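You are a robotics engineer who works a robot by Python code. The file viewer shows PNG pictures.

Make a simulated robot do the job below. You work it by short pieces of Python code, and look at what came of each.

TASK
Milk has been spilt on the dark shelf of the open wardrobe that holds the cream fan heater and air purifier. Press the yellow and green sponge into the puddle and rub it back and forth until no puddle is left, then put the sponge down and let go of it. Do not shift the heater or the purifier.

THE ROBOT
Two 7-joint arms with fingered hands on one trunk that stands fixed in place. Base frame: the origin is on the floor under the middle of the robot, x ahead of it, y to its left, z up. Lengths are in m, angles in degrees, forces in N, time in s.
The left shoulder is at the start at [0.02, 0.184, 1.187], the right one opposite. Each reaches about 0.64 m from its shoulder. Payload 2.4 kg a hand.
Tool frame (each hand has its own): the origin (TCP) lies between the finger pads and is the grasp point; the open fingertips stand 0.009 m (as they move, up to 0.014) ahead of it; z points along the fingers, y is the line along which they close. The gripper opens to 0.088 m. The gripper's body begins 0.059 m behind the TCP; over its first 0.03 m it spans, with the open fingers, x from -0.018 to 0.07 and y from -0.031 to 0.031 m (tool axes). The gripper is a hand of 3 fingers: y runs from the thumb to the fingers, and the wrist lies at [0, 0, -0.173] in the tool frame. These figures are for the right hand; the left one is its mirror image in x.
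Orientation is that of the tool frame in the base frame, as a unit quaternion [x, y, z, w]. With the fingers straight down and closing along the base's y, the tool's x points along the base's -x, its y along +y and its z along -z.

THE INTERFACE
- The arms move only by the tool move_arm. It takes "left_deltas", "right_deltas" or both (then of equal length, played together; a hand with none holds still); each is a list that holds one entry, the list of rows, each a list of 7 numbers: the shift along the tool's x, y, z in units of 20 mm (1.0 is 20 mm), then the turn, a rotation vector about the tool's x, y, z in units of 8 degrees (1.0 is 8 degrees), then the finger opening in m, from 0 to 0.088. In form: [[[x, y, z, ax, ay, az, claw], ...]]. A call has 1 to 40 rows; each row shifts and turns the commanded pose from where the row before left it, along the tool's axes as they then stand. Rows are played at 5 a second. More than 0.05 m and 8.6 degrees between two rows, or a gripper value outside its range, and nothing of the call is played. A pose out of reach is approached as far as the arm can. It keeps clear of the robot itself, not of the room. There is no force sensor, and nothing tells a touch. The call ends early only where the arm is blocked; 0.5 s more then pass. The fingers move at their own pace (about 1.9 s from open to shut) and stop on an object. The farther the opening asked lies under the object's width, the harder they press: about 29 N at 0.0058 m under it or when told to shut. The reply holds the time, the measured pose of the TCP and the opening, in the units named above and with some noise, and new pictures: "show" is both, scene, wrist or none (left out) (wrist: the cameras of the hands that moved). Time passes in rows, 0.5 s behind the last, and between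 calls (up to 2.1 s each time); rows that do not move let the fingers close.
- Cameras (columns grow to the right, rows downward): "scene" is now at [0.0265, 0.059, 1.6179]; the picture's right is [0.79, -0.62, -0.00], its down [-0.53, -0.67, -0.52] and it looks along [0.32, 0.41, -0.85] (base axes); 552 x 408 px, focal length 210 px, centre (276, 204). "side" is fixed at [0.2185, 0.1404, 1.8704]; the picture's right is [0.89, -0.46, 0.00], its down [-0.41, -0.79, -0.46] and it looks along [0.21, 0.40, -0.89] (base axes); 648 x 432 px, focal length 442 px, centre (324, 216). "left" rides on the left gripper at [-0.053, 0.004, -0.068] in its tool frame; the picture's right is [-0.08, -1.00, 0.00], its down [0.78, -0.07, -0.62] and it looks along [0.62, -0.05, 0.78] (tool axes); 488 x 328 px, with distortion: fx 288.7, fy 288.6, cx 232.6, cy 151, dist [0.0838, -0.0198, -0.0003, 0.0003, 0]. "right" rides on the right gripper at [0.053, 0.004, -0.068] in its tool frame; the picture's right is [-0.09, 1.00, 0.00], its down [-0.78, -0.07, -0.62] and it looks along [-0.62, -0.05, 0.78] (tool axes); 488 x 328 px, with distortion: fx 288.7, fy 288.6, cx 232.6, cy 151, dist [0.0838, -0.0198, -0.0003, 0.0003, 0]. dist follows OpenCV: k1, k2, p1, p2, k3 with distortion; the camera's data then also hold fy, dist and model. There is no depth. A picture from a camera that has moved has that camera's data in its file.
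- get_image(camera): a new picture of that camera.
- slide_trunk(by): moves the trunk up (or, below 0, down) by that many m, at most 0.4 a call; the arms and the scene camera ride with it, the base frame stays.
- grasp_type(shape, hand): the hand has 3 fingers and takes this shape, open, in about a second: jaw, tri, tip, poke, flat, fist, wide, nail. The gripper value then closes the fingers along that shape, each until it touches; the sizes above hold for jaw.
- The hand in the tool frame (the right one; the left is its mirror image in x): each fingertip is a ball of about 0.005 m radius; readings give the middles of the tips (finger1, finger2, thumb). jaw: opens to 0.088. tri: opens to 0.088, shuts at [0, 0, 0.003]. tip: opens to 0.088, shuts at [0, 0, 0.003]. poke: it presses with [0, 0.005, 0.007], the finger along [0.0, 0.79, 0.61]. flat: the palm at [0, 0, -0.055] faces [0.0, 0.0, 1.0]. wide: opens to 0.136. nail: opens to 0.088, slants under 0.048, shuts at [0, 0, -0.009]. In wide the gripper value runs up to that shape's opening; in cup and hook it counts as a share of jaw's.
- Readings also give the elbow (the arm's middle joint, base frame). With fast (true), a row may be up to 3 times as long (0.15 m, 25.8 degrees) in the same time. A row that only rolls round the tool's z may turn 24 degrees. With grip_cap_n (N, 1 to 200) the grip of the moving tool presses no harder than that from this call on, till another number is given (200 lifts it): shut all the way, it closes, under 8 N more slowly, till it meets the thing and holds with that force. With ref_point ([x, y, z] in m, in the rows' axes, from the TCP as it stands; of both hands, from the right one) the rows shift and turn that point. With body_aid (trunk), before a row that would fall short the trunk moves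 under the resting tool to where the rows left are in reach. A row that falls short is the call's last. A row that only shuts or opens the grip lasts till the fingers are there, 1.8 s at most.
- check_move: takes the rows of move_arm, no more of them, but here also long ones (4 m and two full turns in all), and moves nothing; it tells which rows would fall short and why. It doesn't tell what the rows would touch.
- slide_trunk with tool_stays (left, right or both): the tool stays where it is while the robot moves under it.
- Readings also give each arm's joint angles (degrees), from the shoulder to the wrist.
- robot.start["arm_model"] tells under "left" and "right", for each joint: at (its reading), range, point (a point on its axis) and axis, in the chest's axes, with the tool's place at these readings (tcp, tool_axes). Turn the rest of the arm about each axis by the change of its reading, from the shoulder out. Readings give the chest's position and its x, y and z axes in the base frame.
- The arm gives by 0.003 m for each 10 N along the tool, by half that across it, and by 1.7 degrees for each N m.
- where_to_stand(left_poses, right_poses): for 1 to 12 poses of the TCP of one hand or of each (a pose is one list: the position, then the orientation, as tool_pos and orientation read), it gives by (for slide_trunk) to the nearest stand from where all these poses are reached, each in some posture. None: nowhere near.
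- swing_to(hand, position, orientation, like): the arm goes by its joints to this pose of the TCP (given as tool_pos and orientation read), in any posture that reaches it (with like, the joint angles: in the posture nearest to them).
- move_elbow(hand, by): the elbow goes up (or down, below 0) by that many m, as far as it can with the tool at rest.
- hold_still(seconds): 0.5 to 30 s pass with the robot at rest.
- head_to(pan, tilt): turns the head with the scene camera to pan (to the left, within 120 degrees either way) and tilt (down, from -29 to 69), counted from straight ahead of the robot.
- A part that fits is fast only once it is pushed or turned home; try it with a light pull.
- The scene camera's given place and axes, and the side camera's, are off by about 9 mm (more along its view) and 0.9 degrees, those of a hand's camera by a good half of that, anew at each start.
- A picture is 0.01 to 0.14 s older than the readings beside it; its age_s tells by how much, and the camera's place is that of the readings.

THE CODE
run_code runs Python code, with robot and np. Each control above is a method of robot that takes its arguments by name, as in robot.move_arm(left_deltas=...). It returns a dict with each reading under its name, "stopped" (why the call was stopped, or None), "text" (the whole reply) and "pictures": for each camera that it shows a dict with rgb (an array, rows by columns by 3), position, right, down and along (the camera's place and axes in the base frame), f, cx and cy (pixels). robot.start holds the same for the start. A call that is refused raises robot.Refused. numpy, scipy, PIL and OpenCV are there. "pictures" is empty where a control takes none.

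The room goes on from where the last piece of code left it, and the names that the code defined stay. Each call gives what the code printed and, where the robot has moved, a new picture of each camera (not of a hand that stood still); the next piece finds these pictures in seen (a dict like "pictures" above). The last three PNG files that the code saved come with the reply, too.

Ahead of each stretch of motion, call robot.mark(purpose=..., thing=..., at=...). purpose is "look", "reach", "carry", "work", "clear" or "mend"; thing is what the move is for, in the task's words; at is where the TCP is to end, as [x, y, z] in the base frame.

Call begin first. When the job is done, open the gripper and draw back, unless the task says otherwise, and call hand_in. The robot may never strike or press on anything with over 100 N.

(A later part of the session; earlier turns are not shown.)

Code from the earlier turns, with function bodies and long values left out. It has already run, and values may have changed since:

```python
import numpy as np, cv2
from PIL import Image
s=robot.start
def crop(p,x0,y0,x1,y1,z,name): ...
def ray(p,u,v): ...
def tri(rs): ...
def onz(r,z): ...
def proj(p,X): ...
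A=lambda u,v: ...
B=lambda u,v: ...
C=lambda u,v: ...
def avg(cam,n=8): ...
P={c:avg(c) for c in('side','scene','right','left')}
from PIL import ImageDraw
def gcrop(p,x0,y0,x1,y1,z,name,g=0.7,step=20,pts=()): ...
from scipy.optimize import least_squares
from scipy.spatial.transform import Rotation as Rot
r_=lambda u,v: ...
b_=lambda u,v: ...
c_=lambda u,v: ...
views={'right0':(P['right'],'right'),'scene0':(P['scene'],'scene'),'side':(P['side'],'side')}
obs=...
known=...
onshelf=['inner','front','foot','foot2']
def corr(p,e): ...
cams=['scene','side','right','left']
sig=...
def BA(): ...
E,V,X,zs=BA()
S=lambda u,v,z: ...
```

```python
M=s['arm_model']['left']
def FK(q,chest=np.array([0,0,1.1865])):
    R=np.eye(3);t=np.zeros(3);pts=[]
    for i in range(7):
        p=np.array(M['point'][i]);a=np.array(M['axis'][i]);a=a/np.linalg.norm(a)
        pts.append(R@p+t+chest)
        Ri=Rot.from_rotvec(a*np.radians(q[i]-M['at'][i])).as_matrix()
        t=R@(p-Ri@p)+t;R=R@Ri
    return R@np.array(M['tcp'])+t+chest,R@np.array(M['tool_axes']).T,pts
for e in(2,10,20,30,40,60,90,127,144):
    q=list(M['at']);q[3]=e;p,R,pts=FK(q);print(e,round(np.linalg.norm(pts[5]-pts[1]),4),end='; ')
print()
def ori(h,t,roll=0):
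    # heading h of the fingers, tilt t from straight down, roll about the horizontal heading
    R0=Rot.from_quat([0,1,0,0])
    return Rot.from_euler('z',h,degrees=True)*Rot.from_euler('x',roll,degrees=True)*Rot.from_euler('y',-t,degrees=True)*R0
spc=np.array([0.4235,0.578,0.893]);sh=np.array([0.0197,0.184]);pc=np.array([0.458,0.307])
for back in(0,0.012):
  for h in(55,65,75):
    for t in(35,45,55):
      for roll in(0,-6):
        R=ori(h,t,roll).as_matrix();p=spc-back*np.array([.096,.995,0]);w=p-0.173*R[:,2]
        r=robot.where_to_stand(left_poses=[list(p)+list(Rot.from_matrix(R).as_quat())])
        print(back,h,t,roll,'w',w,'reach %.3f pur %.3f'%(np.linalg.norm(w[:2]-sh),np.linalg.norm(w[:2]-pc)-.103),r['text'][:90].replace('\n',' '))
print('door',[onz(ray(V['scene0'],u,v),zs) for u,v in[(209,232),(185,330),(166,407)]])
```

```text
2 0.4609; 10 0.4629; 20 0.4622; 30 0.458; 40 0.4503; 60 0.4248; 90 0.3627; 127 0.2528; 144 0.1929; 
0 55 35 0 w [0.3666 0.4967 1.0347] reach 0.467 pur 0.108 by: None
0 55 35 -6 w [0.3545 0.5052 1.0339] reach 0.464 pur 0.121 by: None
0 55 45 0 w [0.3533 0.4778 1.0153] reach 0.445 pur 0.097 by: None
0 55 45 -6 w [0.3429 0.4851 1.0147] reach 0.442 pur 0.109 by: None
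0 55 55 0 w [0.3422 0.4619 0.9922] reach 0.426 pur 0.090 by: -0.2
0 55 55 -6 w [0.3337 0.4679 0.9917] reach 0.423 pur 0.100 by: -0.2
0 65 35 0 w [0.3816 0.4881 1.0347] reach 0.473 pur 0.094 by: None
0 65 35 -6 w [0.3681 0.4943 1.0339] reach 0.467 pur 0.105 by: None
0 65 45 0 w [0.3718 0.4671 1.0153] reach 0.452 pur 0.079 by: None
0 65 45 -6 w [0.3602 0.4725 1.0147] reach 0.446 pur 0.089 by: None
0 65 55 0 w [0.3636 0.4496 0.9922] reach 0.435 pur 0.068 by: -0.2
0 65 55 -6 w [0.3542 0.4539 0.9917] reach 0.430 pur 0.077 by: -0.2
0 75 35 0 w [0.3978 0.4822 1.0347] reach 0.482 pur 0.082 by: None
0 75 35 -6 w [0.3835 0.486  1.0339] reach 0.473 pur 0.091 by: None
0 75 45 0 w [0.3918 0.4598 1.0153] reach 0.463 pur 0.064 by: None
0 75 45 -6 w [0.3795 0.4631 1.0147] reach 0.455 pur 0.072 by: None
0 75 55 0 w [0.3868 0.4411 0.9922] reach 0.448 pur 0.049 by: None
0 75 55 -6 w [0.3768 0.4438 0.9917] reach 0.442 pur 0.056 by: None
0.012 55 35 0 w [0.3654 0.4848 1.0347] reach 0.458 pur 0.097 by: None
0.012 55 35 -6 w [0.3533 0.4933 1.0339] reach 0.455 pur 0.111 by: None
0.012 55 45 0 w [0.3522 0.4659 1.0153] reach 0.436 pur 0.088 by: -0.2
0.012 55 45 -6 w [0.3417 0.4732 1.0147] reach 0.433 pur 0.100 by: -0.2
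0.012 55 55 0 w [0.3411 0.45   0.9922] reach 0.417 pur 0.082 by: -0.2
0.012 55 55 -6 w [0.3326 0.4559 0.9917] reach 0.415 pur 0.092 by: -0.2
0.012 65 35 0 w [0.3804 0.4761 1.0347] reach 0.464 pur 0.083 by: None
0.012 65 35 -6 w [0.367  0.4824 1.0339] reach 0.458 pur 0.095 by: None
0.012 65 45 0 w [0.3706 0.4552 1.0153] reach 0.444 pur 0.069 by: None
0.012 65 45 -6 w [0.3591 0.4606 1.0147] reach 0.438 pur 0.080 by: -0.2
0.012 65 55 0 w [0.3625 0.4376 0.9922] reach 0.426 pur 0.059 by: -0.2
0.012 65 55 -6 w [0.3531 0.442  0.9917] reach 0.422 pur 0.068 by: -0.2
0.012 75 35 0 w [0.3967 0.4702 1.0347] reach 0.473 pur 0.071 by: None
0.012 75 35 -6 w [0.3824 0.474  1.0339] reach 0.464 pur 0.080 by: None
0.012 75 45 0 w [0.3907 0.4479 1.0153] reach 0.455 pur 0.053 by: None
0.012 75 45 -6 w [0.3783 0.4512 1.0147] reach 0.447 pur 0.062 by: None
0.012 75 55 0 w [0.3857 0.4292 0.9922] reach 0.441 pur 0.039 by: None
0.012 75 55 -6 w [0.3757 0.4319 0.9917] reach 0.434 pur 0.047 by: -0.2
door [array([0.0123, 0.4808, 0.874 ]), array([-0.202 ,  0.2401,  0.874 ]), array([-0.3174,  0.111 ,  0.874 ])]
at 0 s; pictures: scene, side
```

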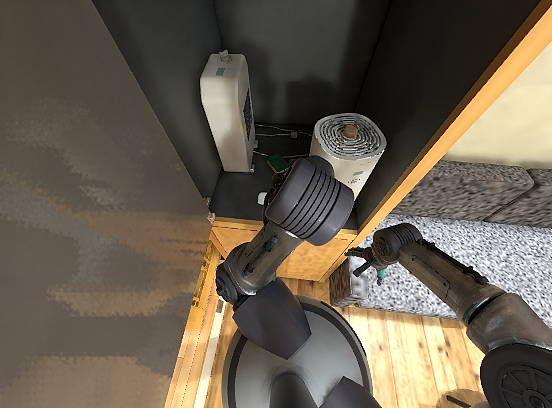

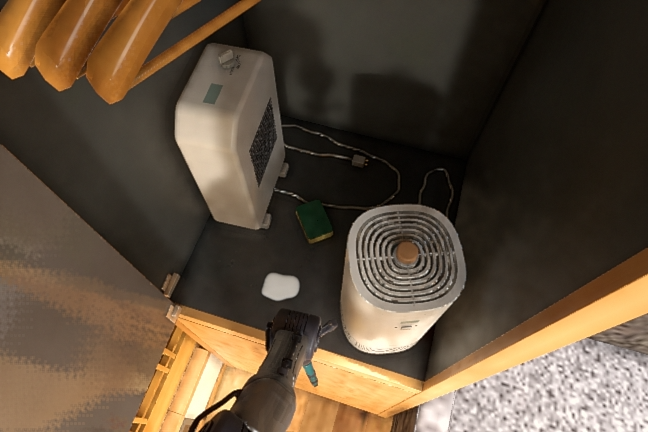

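```python
from scipy.spatial.transform import Slerp
from scipy.interpolate import CubicSpline
last=s
def cur(r=None):
    r=r or last
    return np.array(r['left_tool_pos']),Rot.from_quat(r['left_orientation'])
def rows_from(p0,R0,poses):
    rows=[];p,R=np.array(p0),R0
    for (pn,Rn,g) in poses:
        d=R.inv().apply(np.array(pn)-p)/0.02;a=np.degrees((R.inv()*Rn).as_rotvec())/8
        rows.append([float(v) for v in(*d,*a,g)]);p,R=np.array(pn),Rn
    return rows
def ease(n):
    u=np.arange(1,n+1)/n;return 0.5*u+0.5*(3*u*u-2*u**3)
hand=np.array([[x,y,z] for x in(-.018,.018) for y in(-.056,.056) for z in(0.009,-.05)]+[[x,y,z] for x in(-.075,.03) for y in(-.035,.035) for z in(-.059,-.09)]+[[.05*np.cos(a),.05*np.sin(a),z] for a in np.arange(8)*np.pi/4 for z in(-.13,-.173,-.21)])
def clear(p,R):
    Q=p+R.apply(hand)
    dp=np.maximum(np.linalg.norm(Q[:,:2]-pc,axis=1)-.105,Q[:,2]-1.24).min()
    u=(Q[:,:2]-[0.30,0.622])@np.array([.707,.707]);v=(Q[:,:2]-[0.30,0.622])@np.array([.707,-.707])
    dh=np.hypot(np.maximum(-u,0),np.maximum(v,0)).min()
    return round(dp,3),round(dh,3)
p0,R0=cur()
H,T=66,48
p1=np.array([0.345,0.49,1.05]);ctrl=np.array([0.262,0.39,1.065])
poses=[]
for u in ease(13):
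    p=(1-u)**2*p0+2*u*(1-u)*ctrl+u*u*p1
    poses.append((p,ori(H*min(1,u*1.15),T*u**1.3),0.088))
rows=rows_from(p0,R0,poses)
for (p,R,g),r in zip(poses,rows):print(p,p-0.173*R.as_matrix()[:,2],clear(p,R),round(np.linalg.norm(r[:3])*.02,3),round(np.linalg.norm(r[3:6])*8,1))
more=[(p1+(np.array([0.4225,0.569,1.043])-p1)*u,ori(H,T),0.088) for u in ease(5)]
print([clear(p,R) for p,R,g in more])
r=robot.check_move(left_deltas=[rows_from(p0,R0,poses+more)]);print(r)
```

```text
[0.2487 0.2805 1.0781] [0.246  0.2803 1.2511] (np.float64(0.033), np.float64(0.287)) 0.011 3.6
[0.2512 0.2952 1.0763] [0.2432 0.2941 1.2491] (np.float64(0.03), np.float64(0.271)) 0.015 5.0
[0.2549 0.3127 1.0742] [0.2395 0.3089 1.2464] (np.float64(0.023), np.float64(0.254)) 0.018 6.2
[0.2599 0.3322 1.0717] [0.2356 0.3232 1.2428] (np.float64(0.021), np.float64(0.234)) 0.02 7.2
[0.2665 0.3529 1.0691] [0.2329 0.3357 1.2379] (np.float64(0.024), np.float64(0.21)) 0.022 7.9
[0.2745 0.3741 1.0663] [0.2325 0.3455 1.2316] (np.float64(0.032), np.float64(0.188)) 0.023 8.5
[0.2839 0.3954 1.0635] [0.2355 0.3524 1.2239] (np.float64(0.031), np.float64(0.169)) 0.023 8.8
[0.2944 0.4159 1.0607] [0.2426 0.3568 1.2148] (np.float64(0.034), np.float64(0.153)) 0.023 8.8
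[0.3056 0.4352 1.058 ] [0.2538 0.3593 1.2046] (np.float64(0.037), np.float64(0.141)) 0.022 8.5
[0.3169 0.4527 1.0555] [0.2682 0.361  1.1938] (np.float64(0.033), np.float64(0.128)) 0.021 8.0
[0.3277 0.468  1.0533] [0.2813 0.3636 1.1832] (np.float64(0.03), np.float64(0.114)) 0.019 5.9
[0.3374 0.4806 1.0514] [0.2875 0.3686 1.1735] (np.float64(0.026), np.float64(0.101)) 0.016 3.8
[0.345 0.49  1.05 ] [0.2927 0.3726 1.1658] (np.float64(0.023), np.float64(0.092)) 0.012 2.9
[(np.float64(0.017), np.float64(0.081)), (np.float64(0.008), np.float64(0.069)), (np.float64(0.003), np.float64(0.065)), (np.float64(0.004), np.float64(0.065)), (np.float64(0.008), np.float64(0.065))]
{'stopped': None, 'text': 'every row is in reach\nleft fingertips at the last pose, as now bent (base frame): [[0.382, 0.597, 1.048], [0.378, 0.587, 1.036], [0.47, 0.551, 1.041]]', 'every row is in reach': '', 'left fingertips at the last pose, as now bent (base frame)': [[0.382, 0.597, 1.048], [0.378, 0.587, 1.036], [0.47, 0.551, 1.041]], 'pictures': {}}
at 0 s; pictures: scene, side
```

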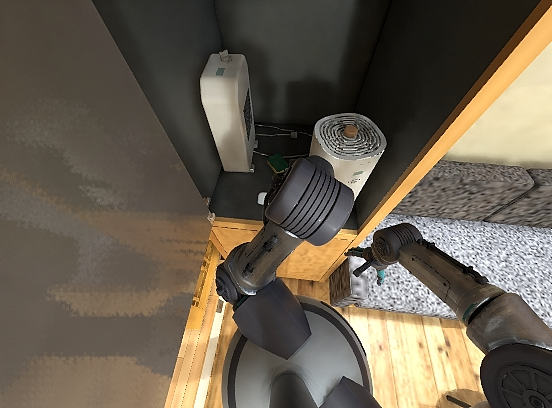

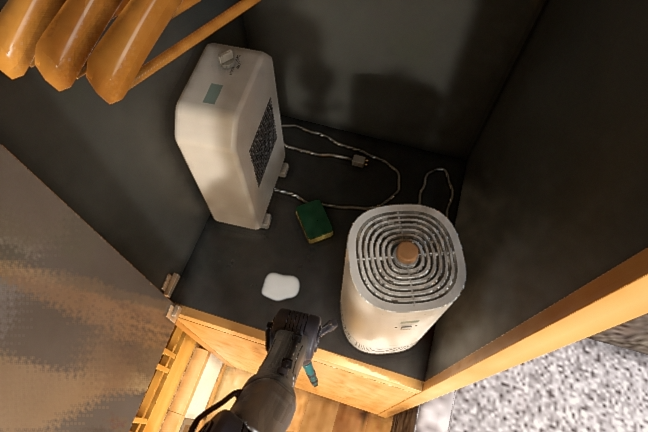

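```python
H,T=62,48
p1=np.array([0.34,0.50,1.05]);ctrl=np.array([0.25,0.40,1.065])
poses=[]
for u in ease(14):
    p=(1-u)**2*p0+2*u*(1-u)*ctrl+u*u*p1
    poses.append((p,ori(H*min(1,u*1.15),T*u**1.3),0.088))
rows=rows_from(p0,R0,poses)
print(min(clear(p,R)[0] for p,R,g in poses),max(np.linalg.norm(r[3:6])*8 for r in rows))
print(robot.check_move(left_deltas=[rows])['text'])
robot.mark(purpose='reach',thing='yellow and green sponge',at=[0.4225,0.57,0.893])
last=robot.move_arm(left_deltas=[rows]);print(last['text'])
cmd=(poses[-1][0],poses[-1][1])
L1=avg('left',4);S1=avg('side',4)
gcrop(L1,0,0,488,328,3,'a.png',pts=[proj(L1,X[n]) for n in('sp1','sp2','sp3','foot','foot2')])
```

```text
0.026 7.844908101341659
every row is in reach
left fingertips at the last pose, as now bent (base frame): [[0.302, 0.53, 1.054], [0.296, 0.521, 1.043], [0.386, 0.479, 1.048]]
clock: 3.4
left_tool_pos: [0.3407, 0.5012, 1.0497]
left_orientation: [-0.47, 0.783, 0.211, 0.348]
left_opening: 0.0879
left_shape: jaw
left_fingertips: [[-0.0082, 0.0483, 0.0028], [0.0076, 0.0486, 0.0032], [0.0001, -0.0504, 0.003]]
left_joint angles: [139.3, 22.2, -31.5, 101.7, 52.8, 18.0, 59.5]
left_elbow: [0.1767, 0.2864, 1.3369]
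right_tool_pos: [0.273, 0.0418, 1.0811]
right_orientation: [0.0, 1.0, 0.0, -0.001]
right_opening: 0.0881
right_shape: jaw
right_fingertips: [[0.0085, 0.0489, 0.0037], [-0.0081, 0.0487, 0.0041], [0.0001, -0.0501, 0.0024]]
right_joint angles: [139.9, -6.7, 53.2, 96.6, -33.4, -57.1, -22.6]
right_elbow: [0.1818, -0.136, 1.3547]
left joints allow a turn about the tool's z of: [360.0, -170.0]
trunk travel left (down, up): [-0.4, 0.43]
chest position: [0.0001, -0.0002, 1.1865]
chest axes: [[1.0, 0.0, -0.0002], [0.0, 1.0, 0.0], [0.0002, 0.0, 1.0]]
head pan, tilt: [51.9, 58.7]
at 3 s; pictures: scene, left, side, a.png
```

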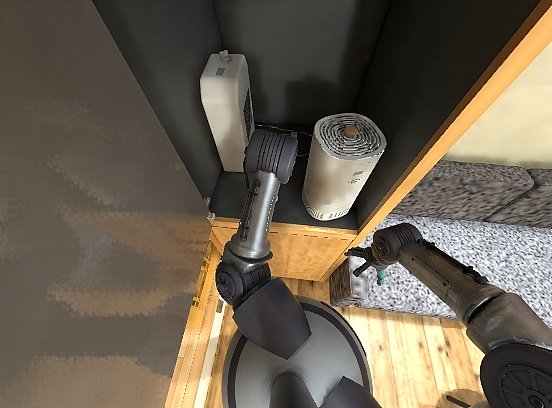

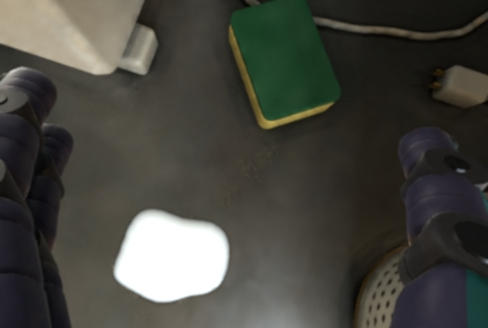

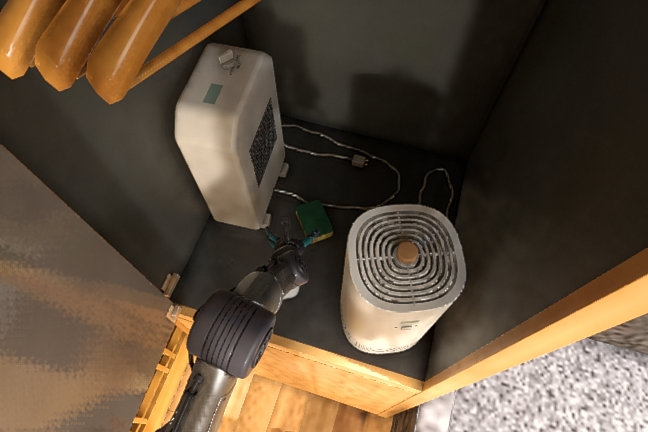

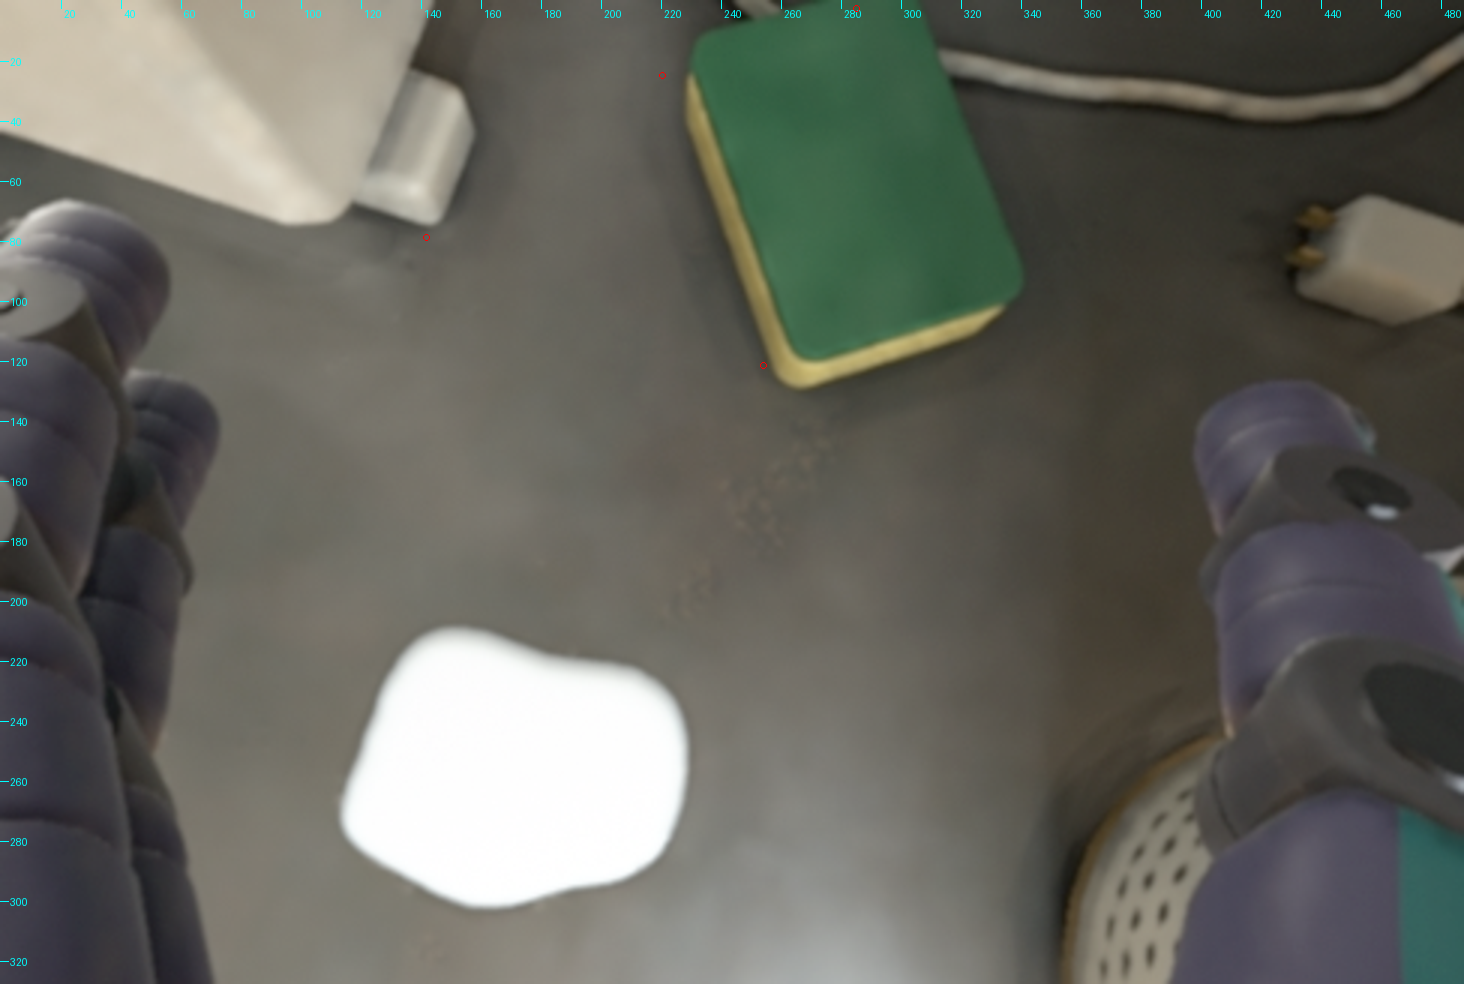

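```python
def blob(p,seed,thr):
    g=p['rgb'].astype(np.float32).mean(2);g=cv2.resize(g,None,fx=4,fy=4,interpolation=cv2.INTER_CUBIC)
    n,lab=cv2.connectedComponents((g>thr).astype(np.uint8));m=(lab==lab[int(seed[1]*4),int(seed[0]*4)]).astype(np.uint8)
    c=max(cv2.findContours(m,cv2.RETR_EXTERNAL,cv2.CHAIN_APPROX_NONE)[0],key=len)[:,0]
    return (c+.5)/4-.5
cL=blob(L1,(170,255),190);cS=blob(P['side'],(280,286),125)
def poly(p,c,z):
    Q=np.array([onz(ray(p,*uv),z)[:2] for uv in c[::4]]);m=cv2.moments((Q*1000).astype(np.float32))
    return Q,np.array([m['m10'],m['m01']])/m['m00']/1000,np.sqrt(m['m00']/np.pi)/1000
for z in(0.86,0.87,0.88,0.89):
    print(z,poly(L1,cL,z)[1:],poly(V['side'],cS,z)[1:])
l1=lambda u,v:ray(L1,u/3-.5,v/3-.5)
for z in(.89,.90,.91):
    Q=np.array([onz(l1(u,v),z) for u,v in[(685,42),(1030,292),(790,372)]]);print(z,Q[:,:2].tolist(),np.linalg.norm(Q[0]-Q[2]),np.linalg.norm(Q[1]-Q[2]))
print('plug',[onz(l1(u,v),.885) for u,v in[(1290,255),(1305,212),(1390,320)]],'cord',[onz(l1(u,v),.877) for u,v in[(760,5),(945,62),(1290,110)]])
print('purifier base',[onz(l1(u,v),.878) for u,v in[(1230,730),(1120,810),(1065,950)]])
gcrop(S1,220,170,400,350,6,'a.png',pts=[proj(V['side'],np.array(last['left_tool_pos'])+cur()[1].apply(t)) for t in last['left_fingertips']+[[0,0,-.173],[-.053,.004,-.068]]])
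```

```text
0.86 (array([0.2767, 0.46  ]), np.float64(0.04233471644070014)) (array([0.2796, 0.4725]), np.float64(0.03752540758248967))
0.87 (array([0.2787, 0.461 ]), np.float64(0.040796390080310586)) (array([0.2791, 0.4691]), np.float64(0.037154547115230974))
0.88 (array([0.2806, 0.4621]), np.float64(0.039258064390967184)) (array([0.2785, 0.4658]), np.float64(0.03678368742412153))
0.89 (array([0.2826, 0.4631]), np.float64(0.03771974065783271)) (array([0.278 , 0.4624]), np.float64(0.036412825985082796))
0.89 [[0.41101218172032267, 0.6390552997422978], [0.4730014007634631, 0.5250506618835185], [0.39625165718105965, 0.5320054330862498]] 0.10806269955795034 0.07706420688261846
0.9 [[0.4077368072619082, 0.6329233544020736], [0.46719791786120113, 0.5235681715946311], [0.3935782617005923, 0.5302393061251466]] 0.10365557477989369 0.07392129469327838
0.91 [[0.4044614328034938, 0.6267914090618494], [0.46139443495893917, 0.5220856813057437], [0.3909048662201249, 0.5284731791640435]] 0.09924845000183696 0.07077838250393836
plug [array([0.5543, 0.5037, 0.885 ]), array([0.5655, 0.514 , 0.885 ]), array([0.5711, 0.4734, 0.885 ])] cord [array([0.4433, 0.6494, 0.877 ]), array([0.4908, 0.6078, 0.877 ]), array([0.5861, 0.5472, 0.877 ])]
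purifier base [array([0.4693, 0.3868, 0.878 ]), array([0.4294, 0.381 , 0.878 ]), array([0.3973, 0.3567, 0.878 ])]
at 3 s; pictures: a.png
```

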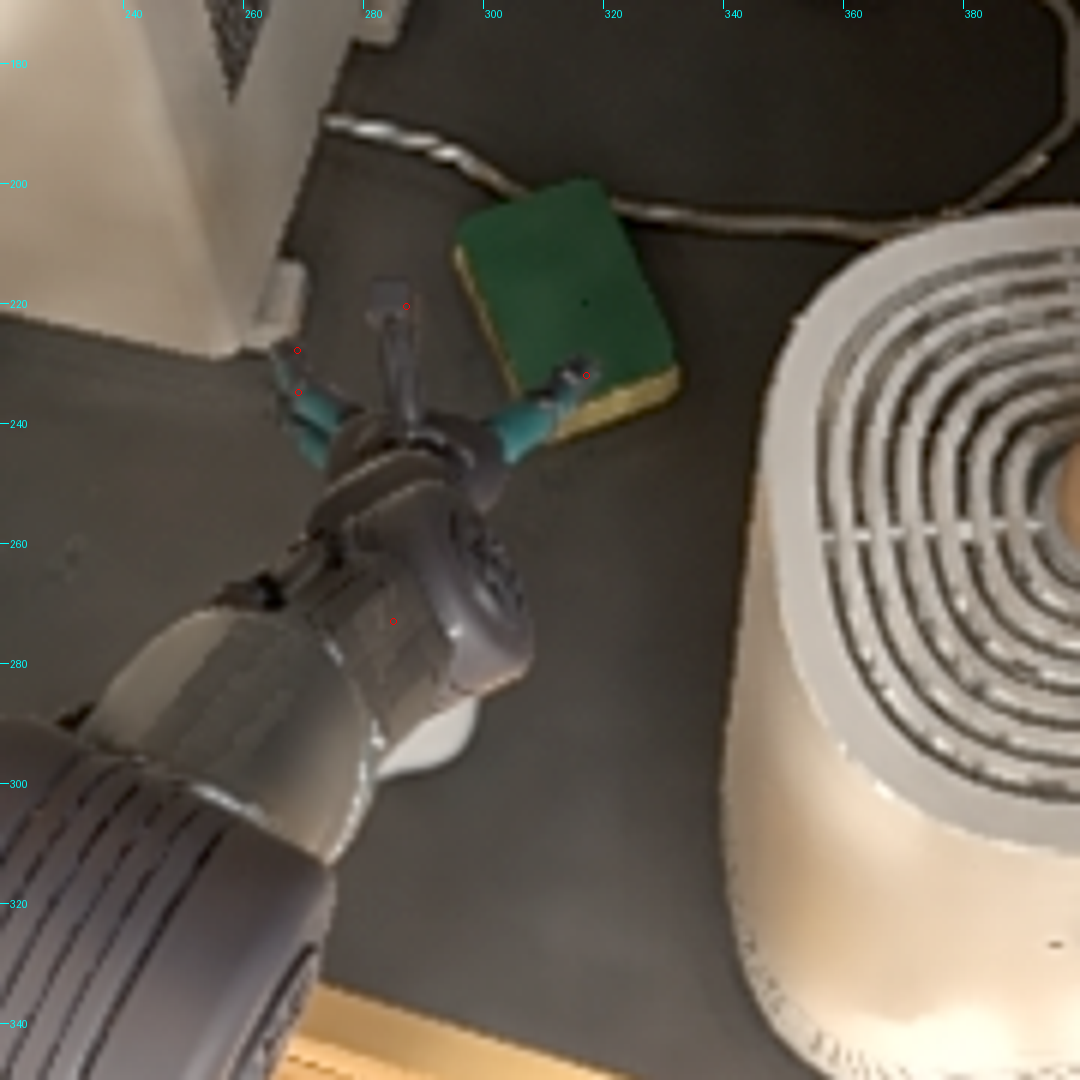

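```python
H,T=65,48
p2=np.array([0.426,0.568,1.043])
def seg(a,b,n,g,bow=None):
    sl=Slerp([0,1],Rot.concatenate([a[1],b[1]]))
    return [(a[0]+(b[0]-a[0])*u+(0 if bow is None else 4*u*(1-u)*np.array(bow)),sl(min(u,1)),g) for u in ease(n)]
def go(poses,check=True,**kw):
    global last,cmd
    rows=rows_from(cmd[0],cmd[1],poses)
    if check:
        t=robot.check_move(left_deltas=[rows])['text']
        if 'every row is in reach' not in t: print('NOT PLAYED',t);return False
    last=robot.move_arm(left_deltas=[rows],**kw)
    cmd=(np.array(poses[-1][0]),poses[-1][1])
    rep();return True
def rep():
    p,R=cur()
    print('stopped',last['stopped'],'pos',p,'cmd',cmd[0],'rot err',np.degrees((R*cmd[1].inv()).as_rotvec()).round(2),'open',last['left_opening'],'\n q',last['left_joint angles'],'elbow',last['left_elbow'],'chest',last['chest position'],'tips',last['left_fingertips'])
go(seg(cmd,(p2,ori(H,T)),6,0.088,bow=[-0.006,0.006,0]))
L2=avg('left',4);S2=avg('side',4)
gcrop(L2,0,0,488,328,3,'a.png')
gcrop(S2,220,150,420,350,5,'b.png')
```

```text
stopped None pos [0.4284 0.5675 1.0428] cmd [0.426 0.568 1.043] rot err [0.12 0.36 0.04] open 0.0879 
 q [94.6, 16.5, -70.3, 46.1, 64.0, -30.6, 100.0] elbow [0.2396, 0.279, 1.1969] chest [0.0002, -0.0002, 1.1865] tips [[-0.0082, 0.0483, 0.0028], [0.0076, 0.0486, 0.0032], [0.0001, -0.0504, 0.003]]
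at 5 s; pictures: scene, left, side, a.png, b.png
```

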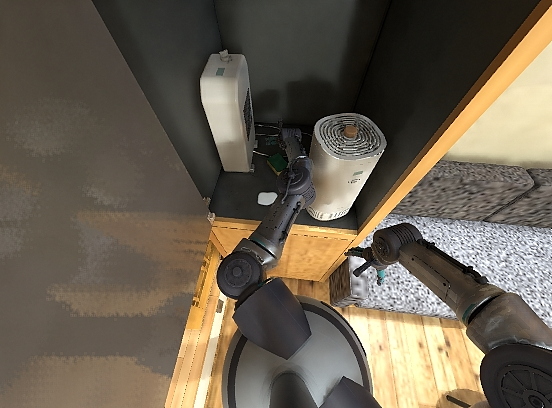

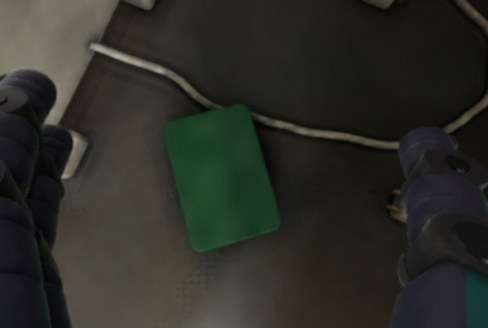

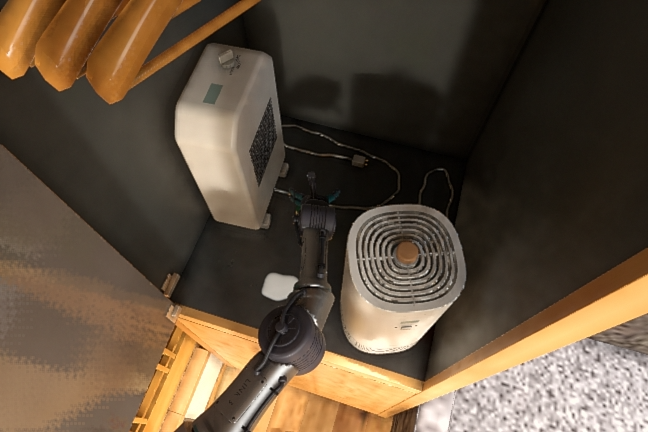

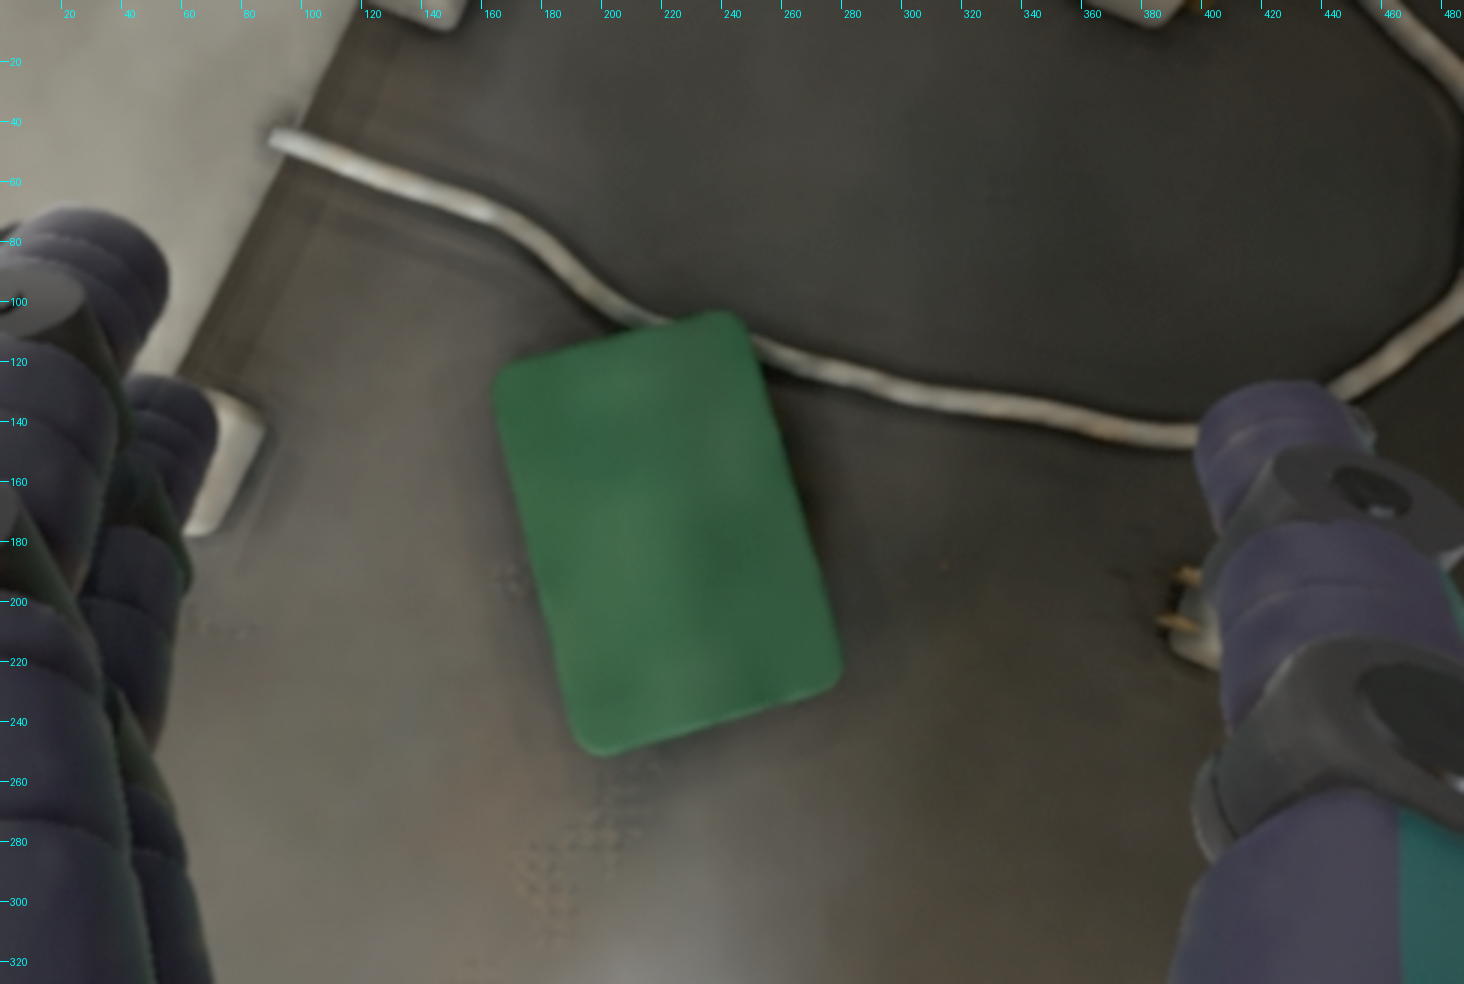

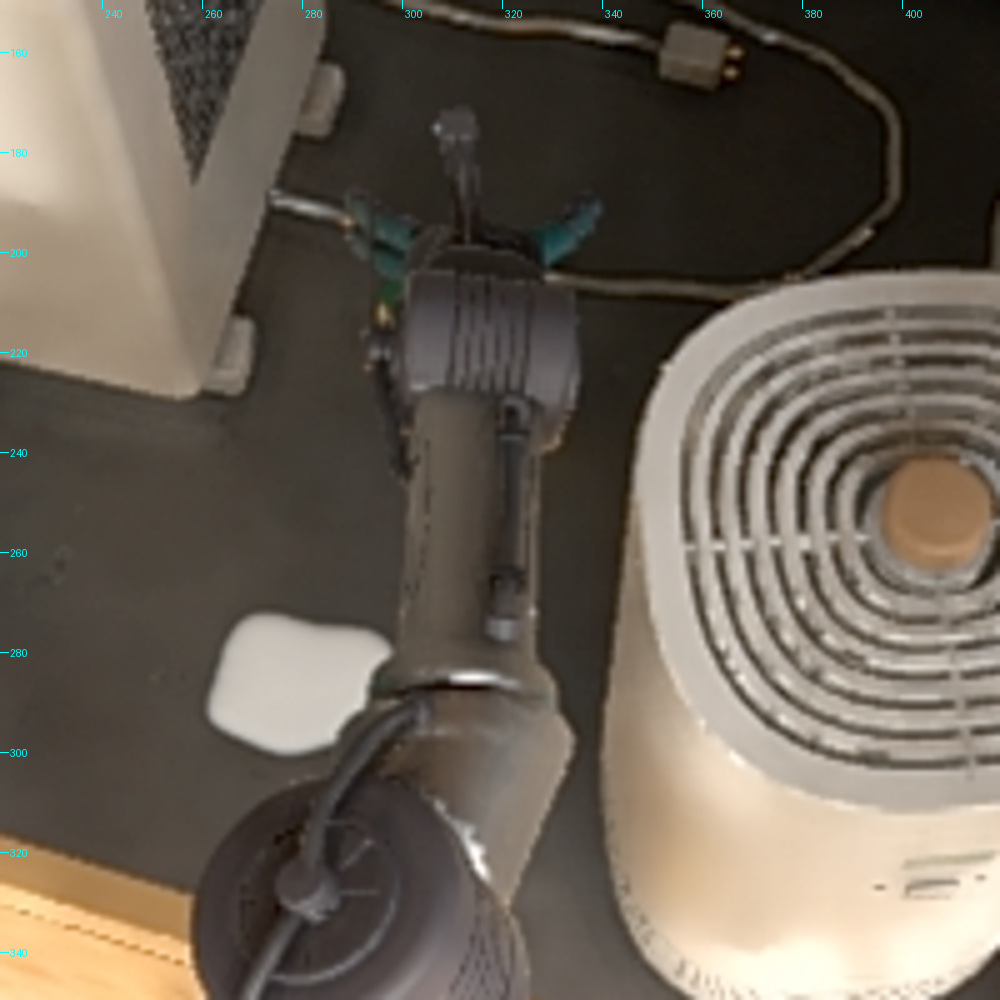

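```python
def green(p,seed):
    a=cv2.resize(p['rgb'].astype(np.float32),None,fx=4,fy=4,interpolation=cv2.INTER_CUBIC)
    g=(a[...,1]-a[...,0])/(a[...,1]+a[...,0]+1)
    t=g[int(seed[1]*4),int(seed[0]*4)]*0.5
    n,lab=cv2.connectedComponents((g>t).astype(np.uint8));m=(lab==lab[int(seed[1]*4),int(seed[0]*4)]).astype(np.uint8)
    c=max(cv2.findContours(m,cv2.RETR_EXTERNAL,cv2.CHAIN_APPROX_NONE)[0],key=len)[:,0]
    c=(c+.5)/4-.5
    return c[(c[:,1]>2)&(c[:,1]<325)][::6]
def sdf(Q,x):
    cx,cy,z,a,Lh,Wh,rr=x[:7];d=Q-[cx,cy];u=np.abs(d@[np.cos(a),np.sin(a)])-Lh+rr;v=np.abs(d@[np.sin(a),-np.cos(a)])-Wh+rr
    return np.hypot(np.maximum(u,0),np.maximum(v,0))+np.minimum(np.maximum(u,v),0)-rr
def fitsp(vs,x0=[.43,.575,.91,np.radians(84),.046,.031,.006]):
    RS=[(p['position'],np.array([ray(p,*uv)[1] for uv in c])) for p,c in vs]
    def f(x): return np.concatenate([sdf((o+D*((x[2]-o[2])/D[:,2])[:,None])[:,:2],x)/(o[2]-x[2])*288 for o,D in RS])
    o=least_squares(f,x0,loss='soft_l1',x_scale=[.01,.01,.01,.1,.01,.01,.01]);x=o.x
    print('centre',x[:3],'heading',np.degrees(x[3]),'size',2*x[4:6],'r',x[6],'rms px',np.sqrt(np.mean(o.fun**2)));return x
g1=green(L1,(285,60));g2=green(L2,(220,170))
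xs=fitsp([(L1,g1),(L2,g2)])
l2=lambda u,v:ray(L2,u/3-.5,v/3-.5)
print('foot far corner',tri([l1(474,128),l2(264,430)]),'foot near',tri([l1(437,222),l2(210,533)]),'pin',tri([l1(1288,257),l2(1160,619)]))
# shelf plane by texture correlation
def rect(p,z,xs_,ys_):
    XX,YY=np.meshgrid(xs_,ys_);Q=np.stack([XX,YY,np.full_like(XX,z)],-1).reshape(-1,3)-p['position']
    x=Q@p['right']/(Q@p['along']);y=Q@p['down']/(Q@p['along']);k1,k2=p['dist'][:2];r2=x*x+y*y;g=1+k1*r2+k2*r2*r2
    return cv2.remap(p['rgb'].astype(np.float32).mean(2),(p['cx']+p['f']*x*g).reshape(XX.shape).astype(np.float32),(p['cy']+p['f']*y*g).reshape(XX.shape).astype(np.float32),cv2.INTER_CUBIC)
hp=lambda a:cv2.GaussianBlur(a,(0,0),1.5)-cv2.GaussianBlur(a,(0,0),7)
gx,gy=np.arange(.345,.415,.0004),np.arange(.465,.518,.0004)
for z in np.arange(.87,.905,.002):
    a,b=hp(rect(L1,z,gx,gy)),hp(rect(L2,z,gx,gy));m=cv2.matchTemplate(a,b[12:-12,12:-12],cv2.TM_CCOEFF_NORMED);i=np.unravel_index(m.argmax(),m.shape)
    print(round(z,3),round(float(m[12,12]),2),round(float(m.max()),2),(np.array(i)-12)*.4,end=' | ')
print()
# sponge bottom edge in view 1
for z in(.875,.88,.885,.89):
    print(z,[round(float(sdf(onz(l1(u,v),z)[None,:2],xs)[0]),4) for u,v in[(705,170),(745,290),(860,371),(940,345)]])
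```

```text
centre [0.4277 0.5717 0.9218] heading 83.86764983833297 size [0.0957 0.0654] r 0.008967994214231424 rms px 0.9217648942491581
foot far corner (array([0.3407, 0.6343, 0.896 ]), [0.0007, 0.0007]) foot near (array([0.3197, 0.6139, 0.8927]), [0.0011, 0.0011]) pin (array([0.5399, 0.5028, 0.8998]), [0.0004, 0.0004])
0.87 -0.03 0.06 [2.4 2. ] | 0.872 -0.01 0.05 [1.6 1.6] | 0.874 0.01 0.04 [1.2 0.8] | 0.876 0.02 0.04 [-1.2  4.8] | 0.878 0.02 0.06 [-2.   4.8] | 0.88 0.01 0.08 [-2.8  4.8] | 0.882 0.0 0.09 [-3.6  4.8] | 0.884 0.0 0.1 [-4.  4.] | 0.886 0.02 0.1 [-4.   2.8] | 0.888 0.03 0.1 [-4.4  2. ] | 0.89 0.03 0.09 [-4.8  1.2] | 0.892 0.02 0.08 [-4.8  0. ] | 0.894 -0.01 0.07 [-4.  -4.8] | 0.896 -0.03 0.06 [-4.8 -4.8] | 0.898 -0.05 0.05 [-4.8 -2.4] | 0.9 -0.05 0.04 [-4.8 -2.8] | 0.902 -0.05 0.03 [-4.8 -3.2] | 0.904 -0.03 0.02 [ 2.8 -0.4] | 
0.875 [-0.0051, -0.0045, -0.0017, -0.0018]
0.88 [-0.004, -0.0034, -0.0008, -0.001]
0.885 [-0.0028, -0.0023, 0.0001, -0.0001]
0.89 [-0.0017, -0.0011, 0.001, 0.0008]
at 5 s; pictures: none, as the robot has not moved
```

```python
last=robot.slide_trunk(by=-0.095)
cmd=(cmd[0]+[0,0,-0.095],cmd[1]);rep()
L3=avg('left',4);S3=avg('side',4)
g3=green(L3,(235,160))
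xs=fitsp([(L1,g1),(L2,g2),(L3,g3)],xs);fitsp([(L2,g2),(L3,g3)],xs);fitsp([(L1,g1),(L3,g3)],xs)
p,R=cur()
tips=[p+R.apply(t) for t in last['left_fingertips']]
gcrop(L3,0,0,488,328,3,'a.png',pts=[proj(L3,t) for t in tips+[p]])
gcrop(S3,220,150,420,350,5,'b.png',pts=[proj(V['side'],t) for t in tips])
```

```text
stopped None pos [0.4273 0.5692 0.9485] cmd [0.426 0.568 0.948] rot err [ 0.27  0.21 -0.09] open 0.0879 
 q [94.4, 16.2, -71.2, 46.3, 65.3, -30.9, 99.5] elbow [0.2416, 0.2757, 1.101] chest [-0.0006, -0.0002, 1.0914] tips [[-0.0082, 0.0483, 0.0028], [0.0076, 0.0486, 0.0032], [0.0001, -0.0504, 0.003]]
centre [0.4281 0.5728 0.9197] heading 83.75680892463468 size [0.0957 0.0657] r 0.008945041169655304 rms px 0.9957469916604396
centre [0.4281 0.5731 0.9181] heading 83.7306159578748 size [0.0969 0.0665] r 0.009077005921033133 rms px 0.6600928792737097
centre [0.4281 0.5727 0.9204] heading 83.77543552257562 size [0.095  0.0652] r 0.00879591953267945 rms px 1.0410073593177154
at 7 s; pictures: scene, right, left, side, a.png, b.png
```

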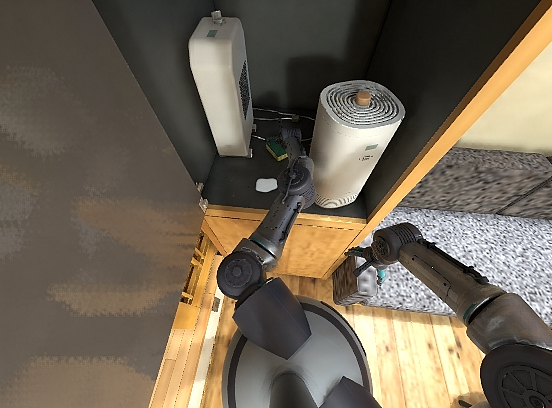

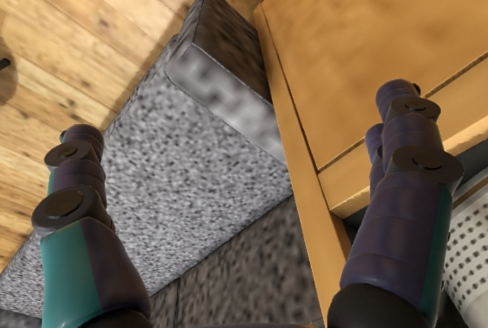

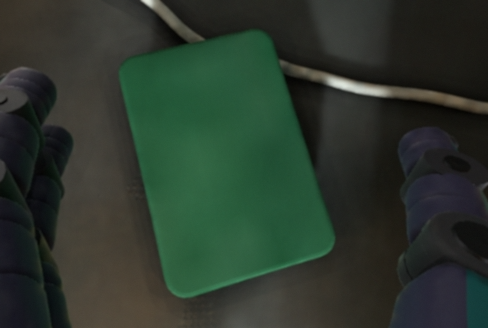

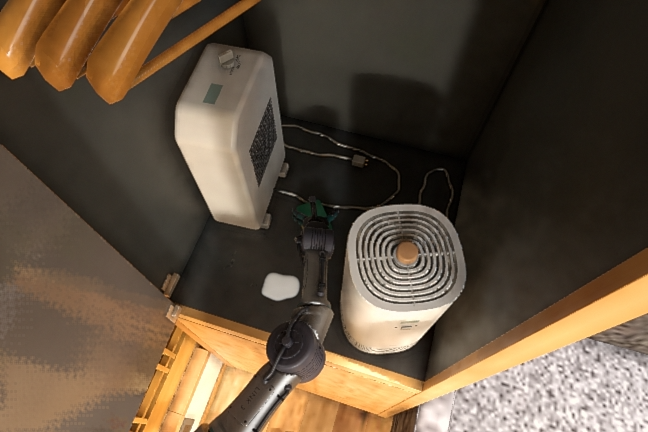

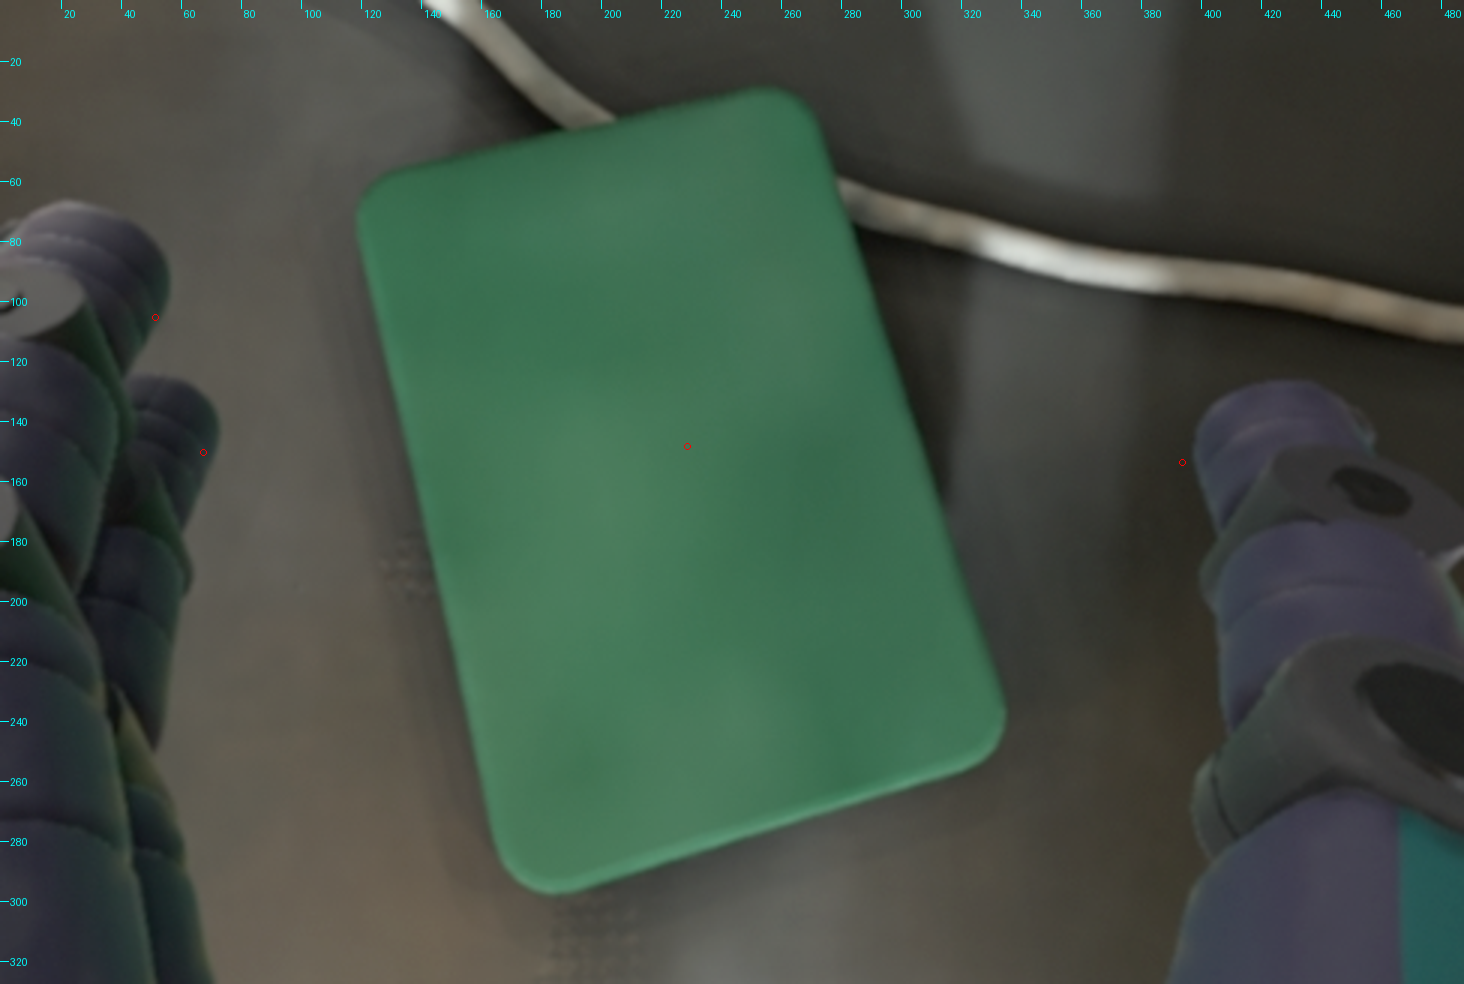

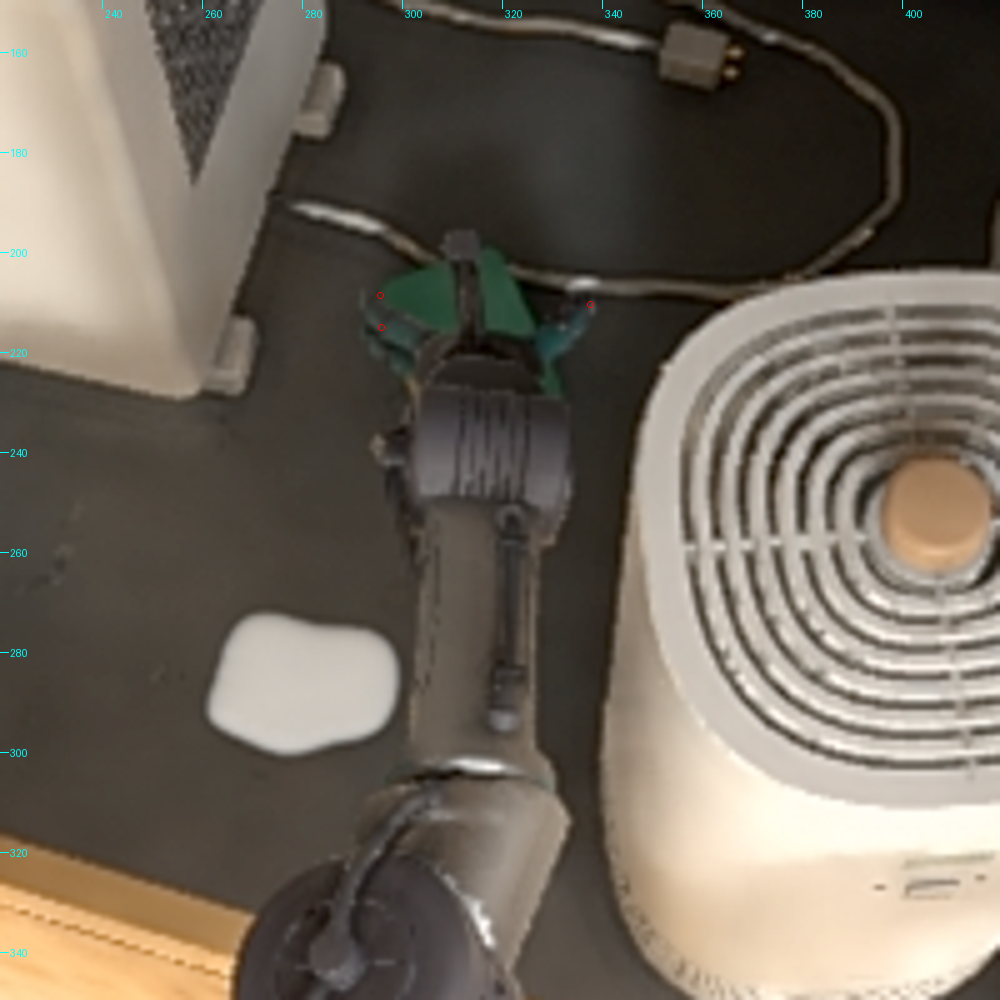

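```python
R3=avg('right',4);SC3=avg('scene',6)
def panel(items,name):
    ims=[]
    for p,box in items:
        gcrop(p,*box,6,'t.png',g=0.6,step=10);ims.append(Image.open('t.png').copy())
    W=sum(i.width for i in ims);im=Image.new('RGB',(W,max(i.height for i in ims)));x=0
    for i in ims:im.paste(i,(x,0));x+=i.width
    im.save(name)
import os
panel([(L3,(0,55,110,225)),(L3,(378,105,488,275))],'a.png')
panel([(P['left'],(0,55,110,225)),(P['left'],(378,105,488,275))],'c.png')
panel([(R3,(20,105,130,275)),(R3,(355,55,465,225))],'b.png');os.remove('t.png')
```

```text
at 7 s; pictures: a.png, c.png, b.png
```

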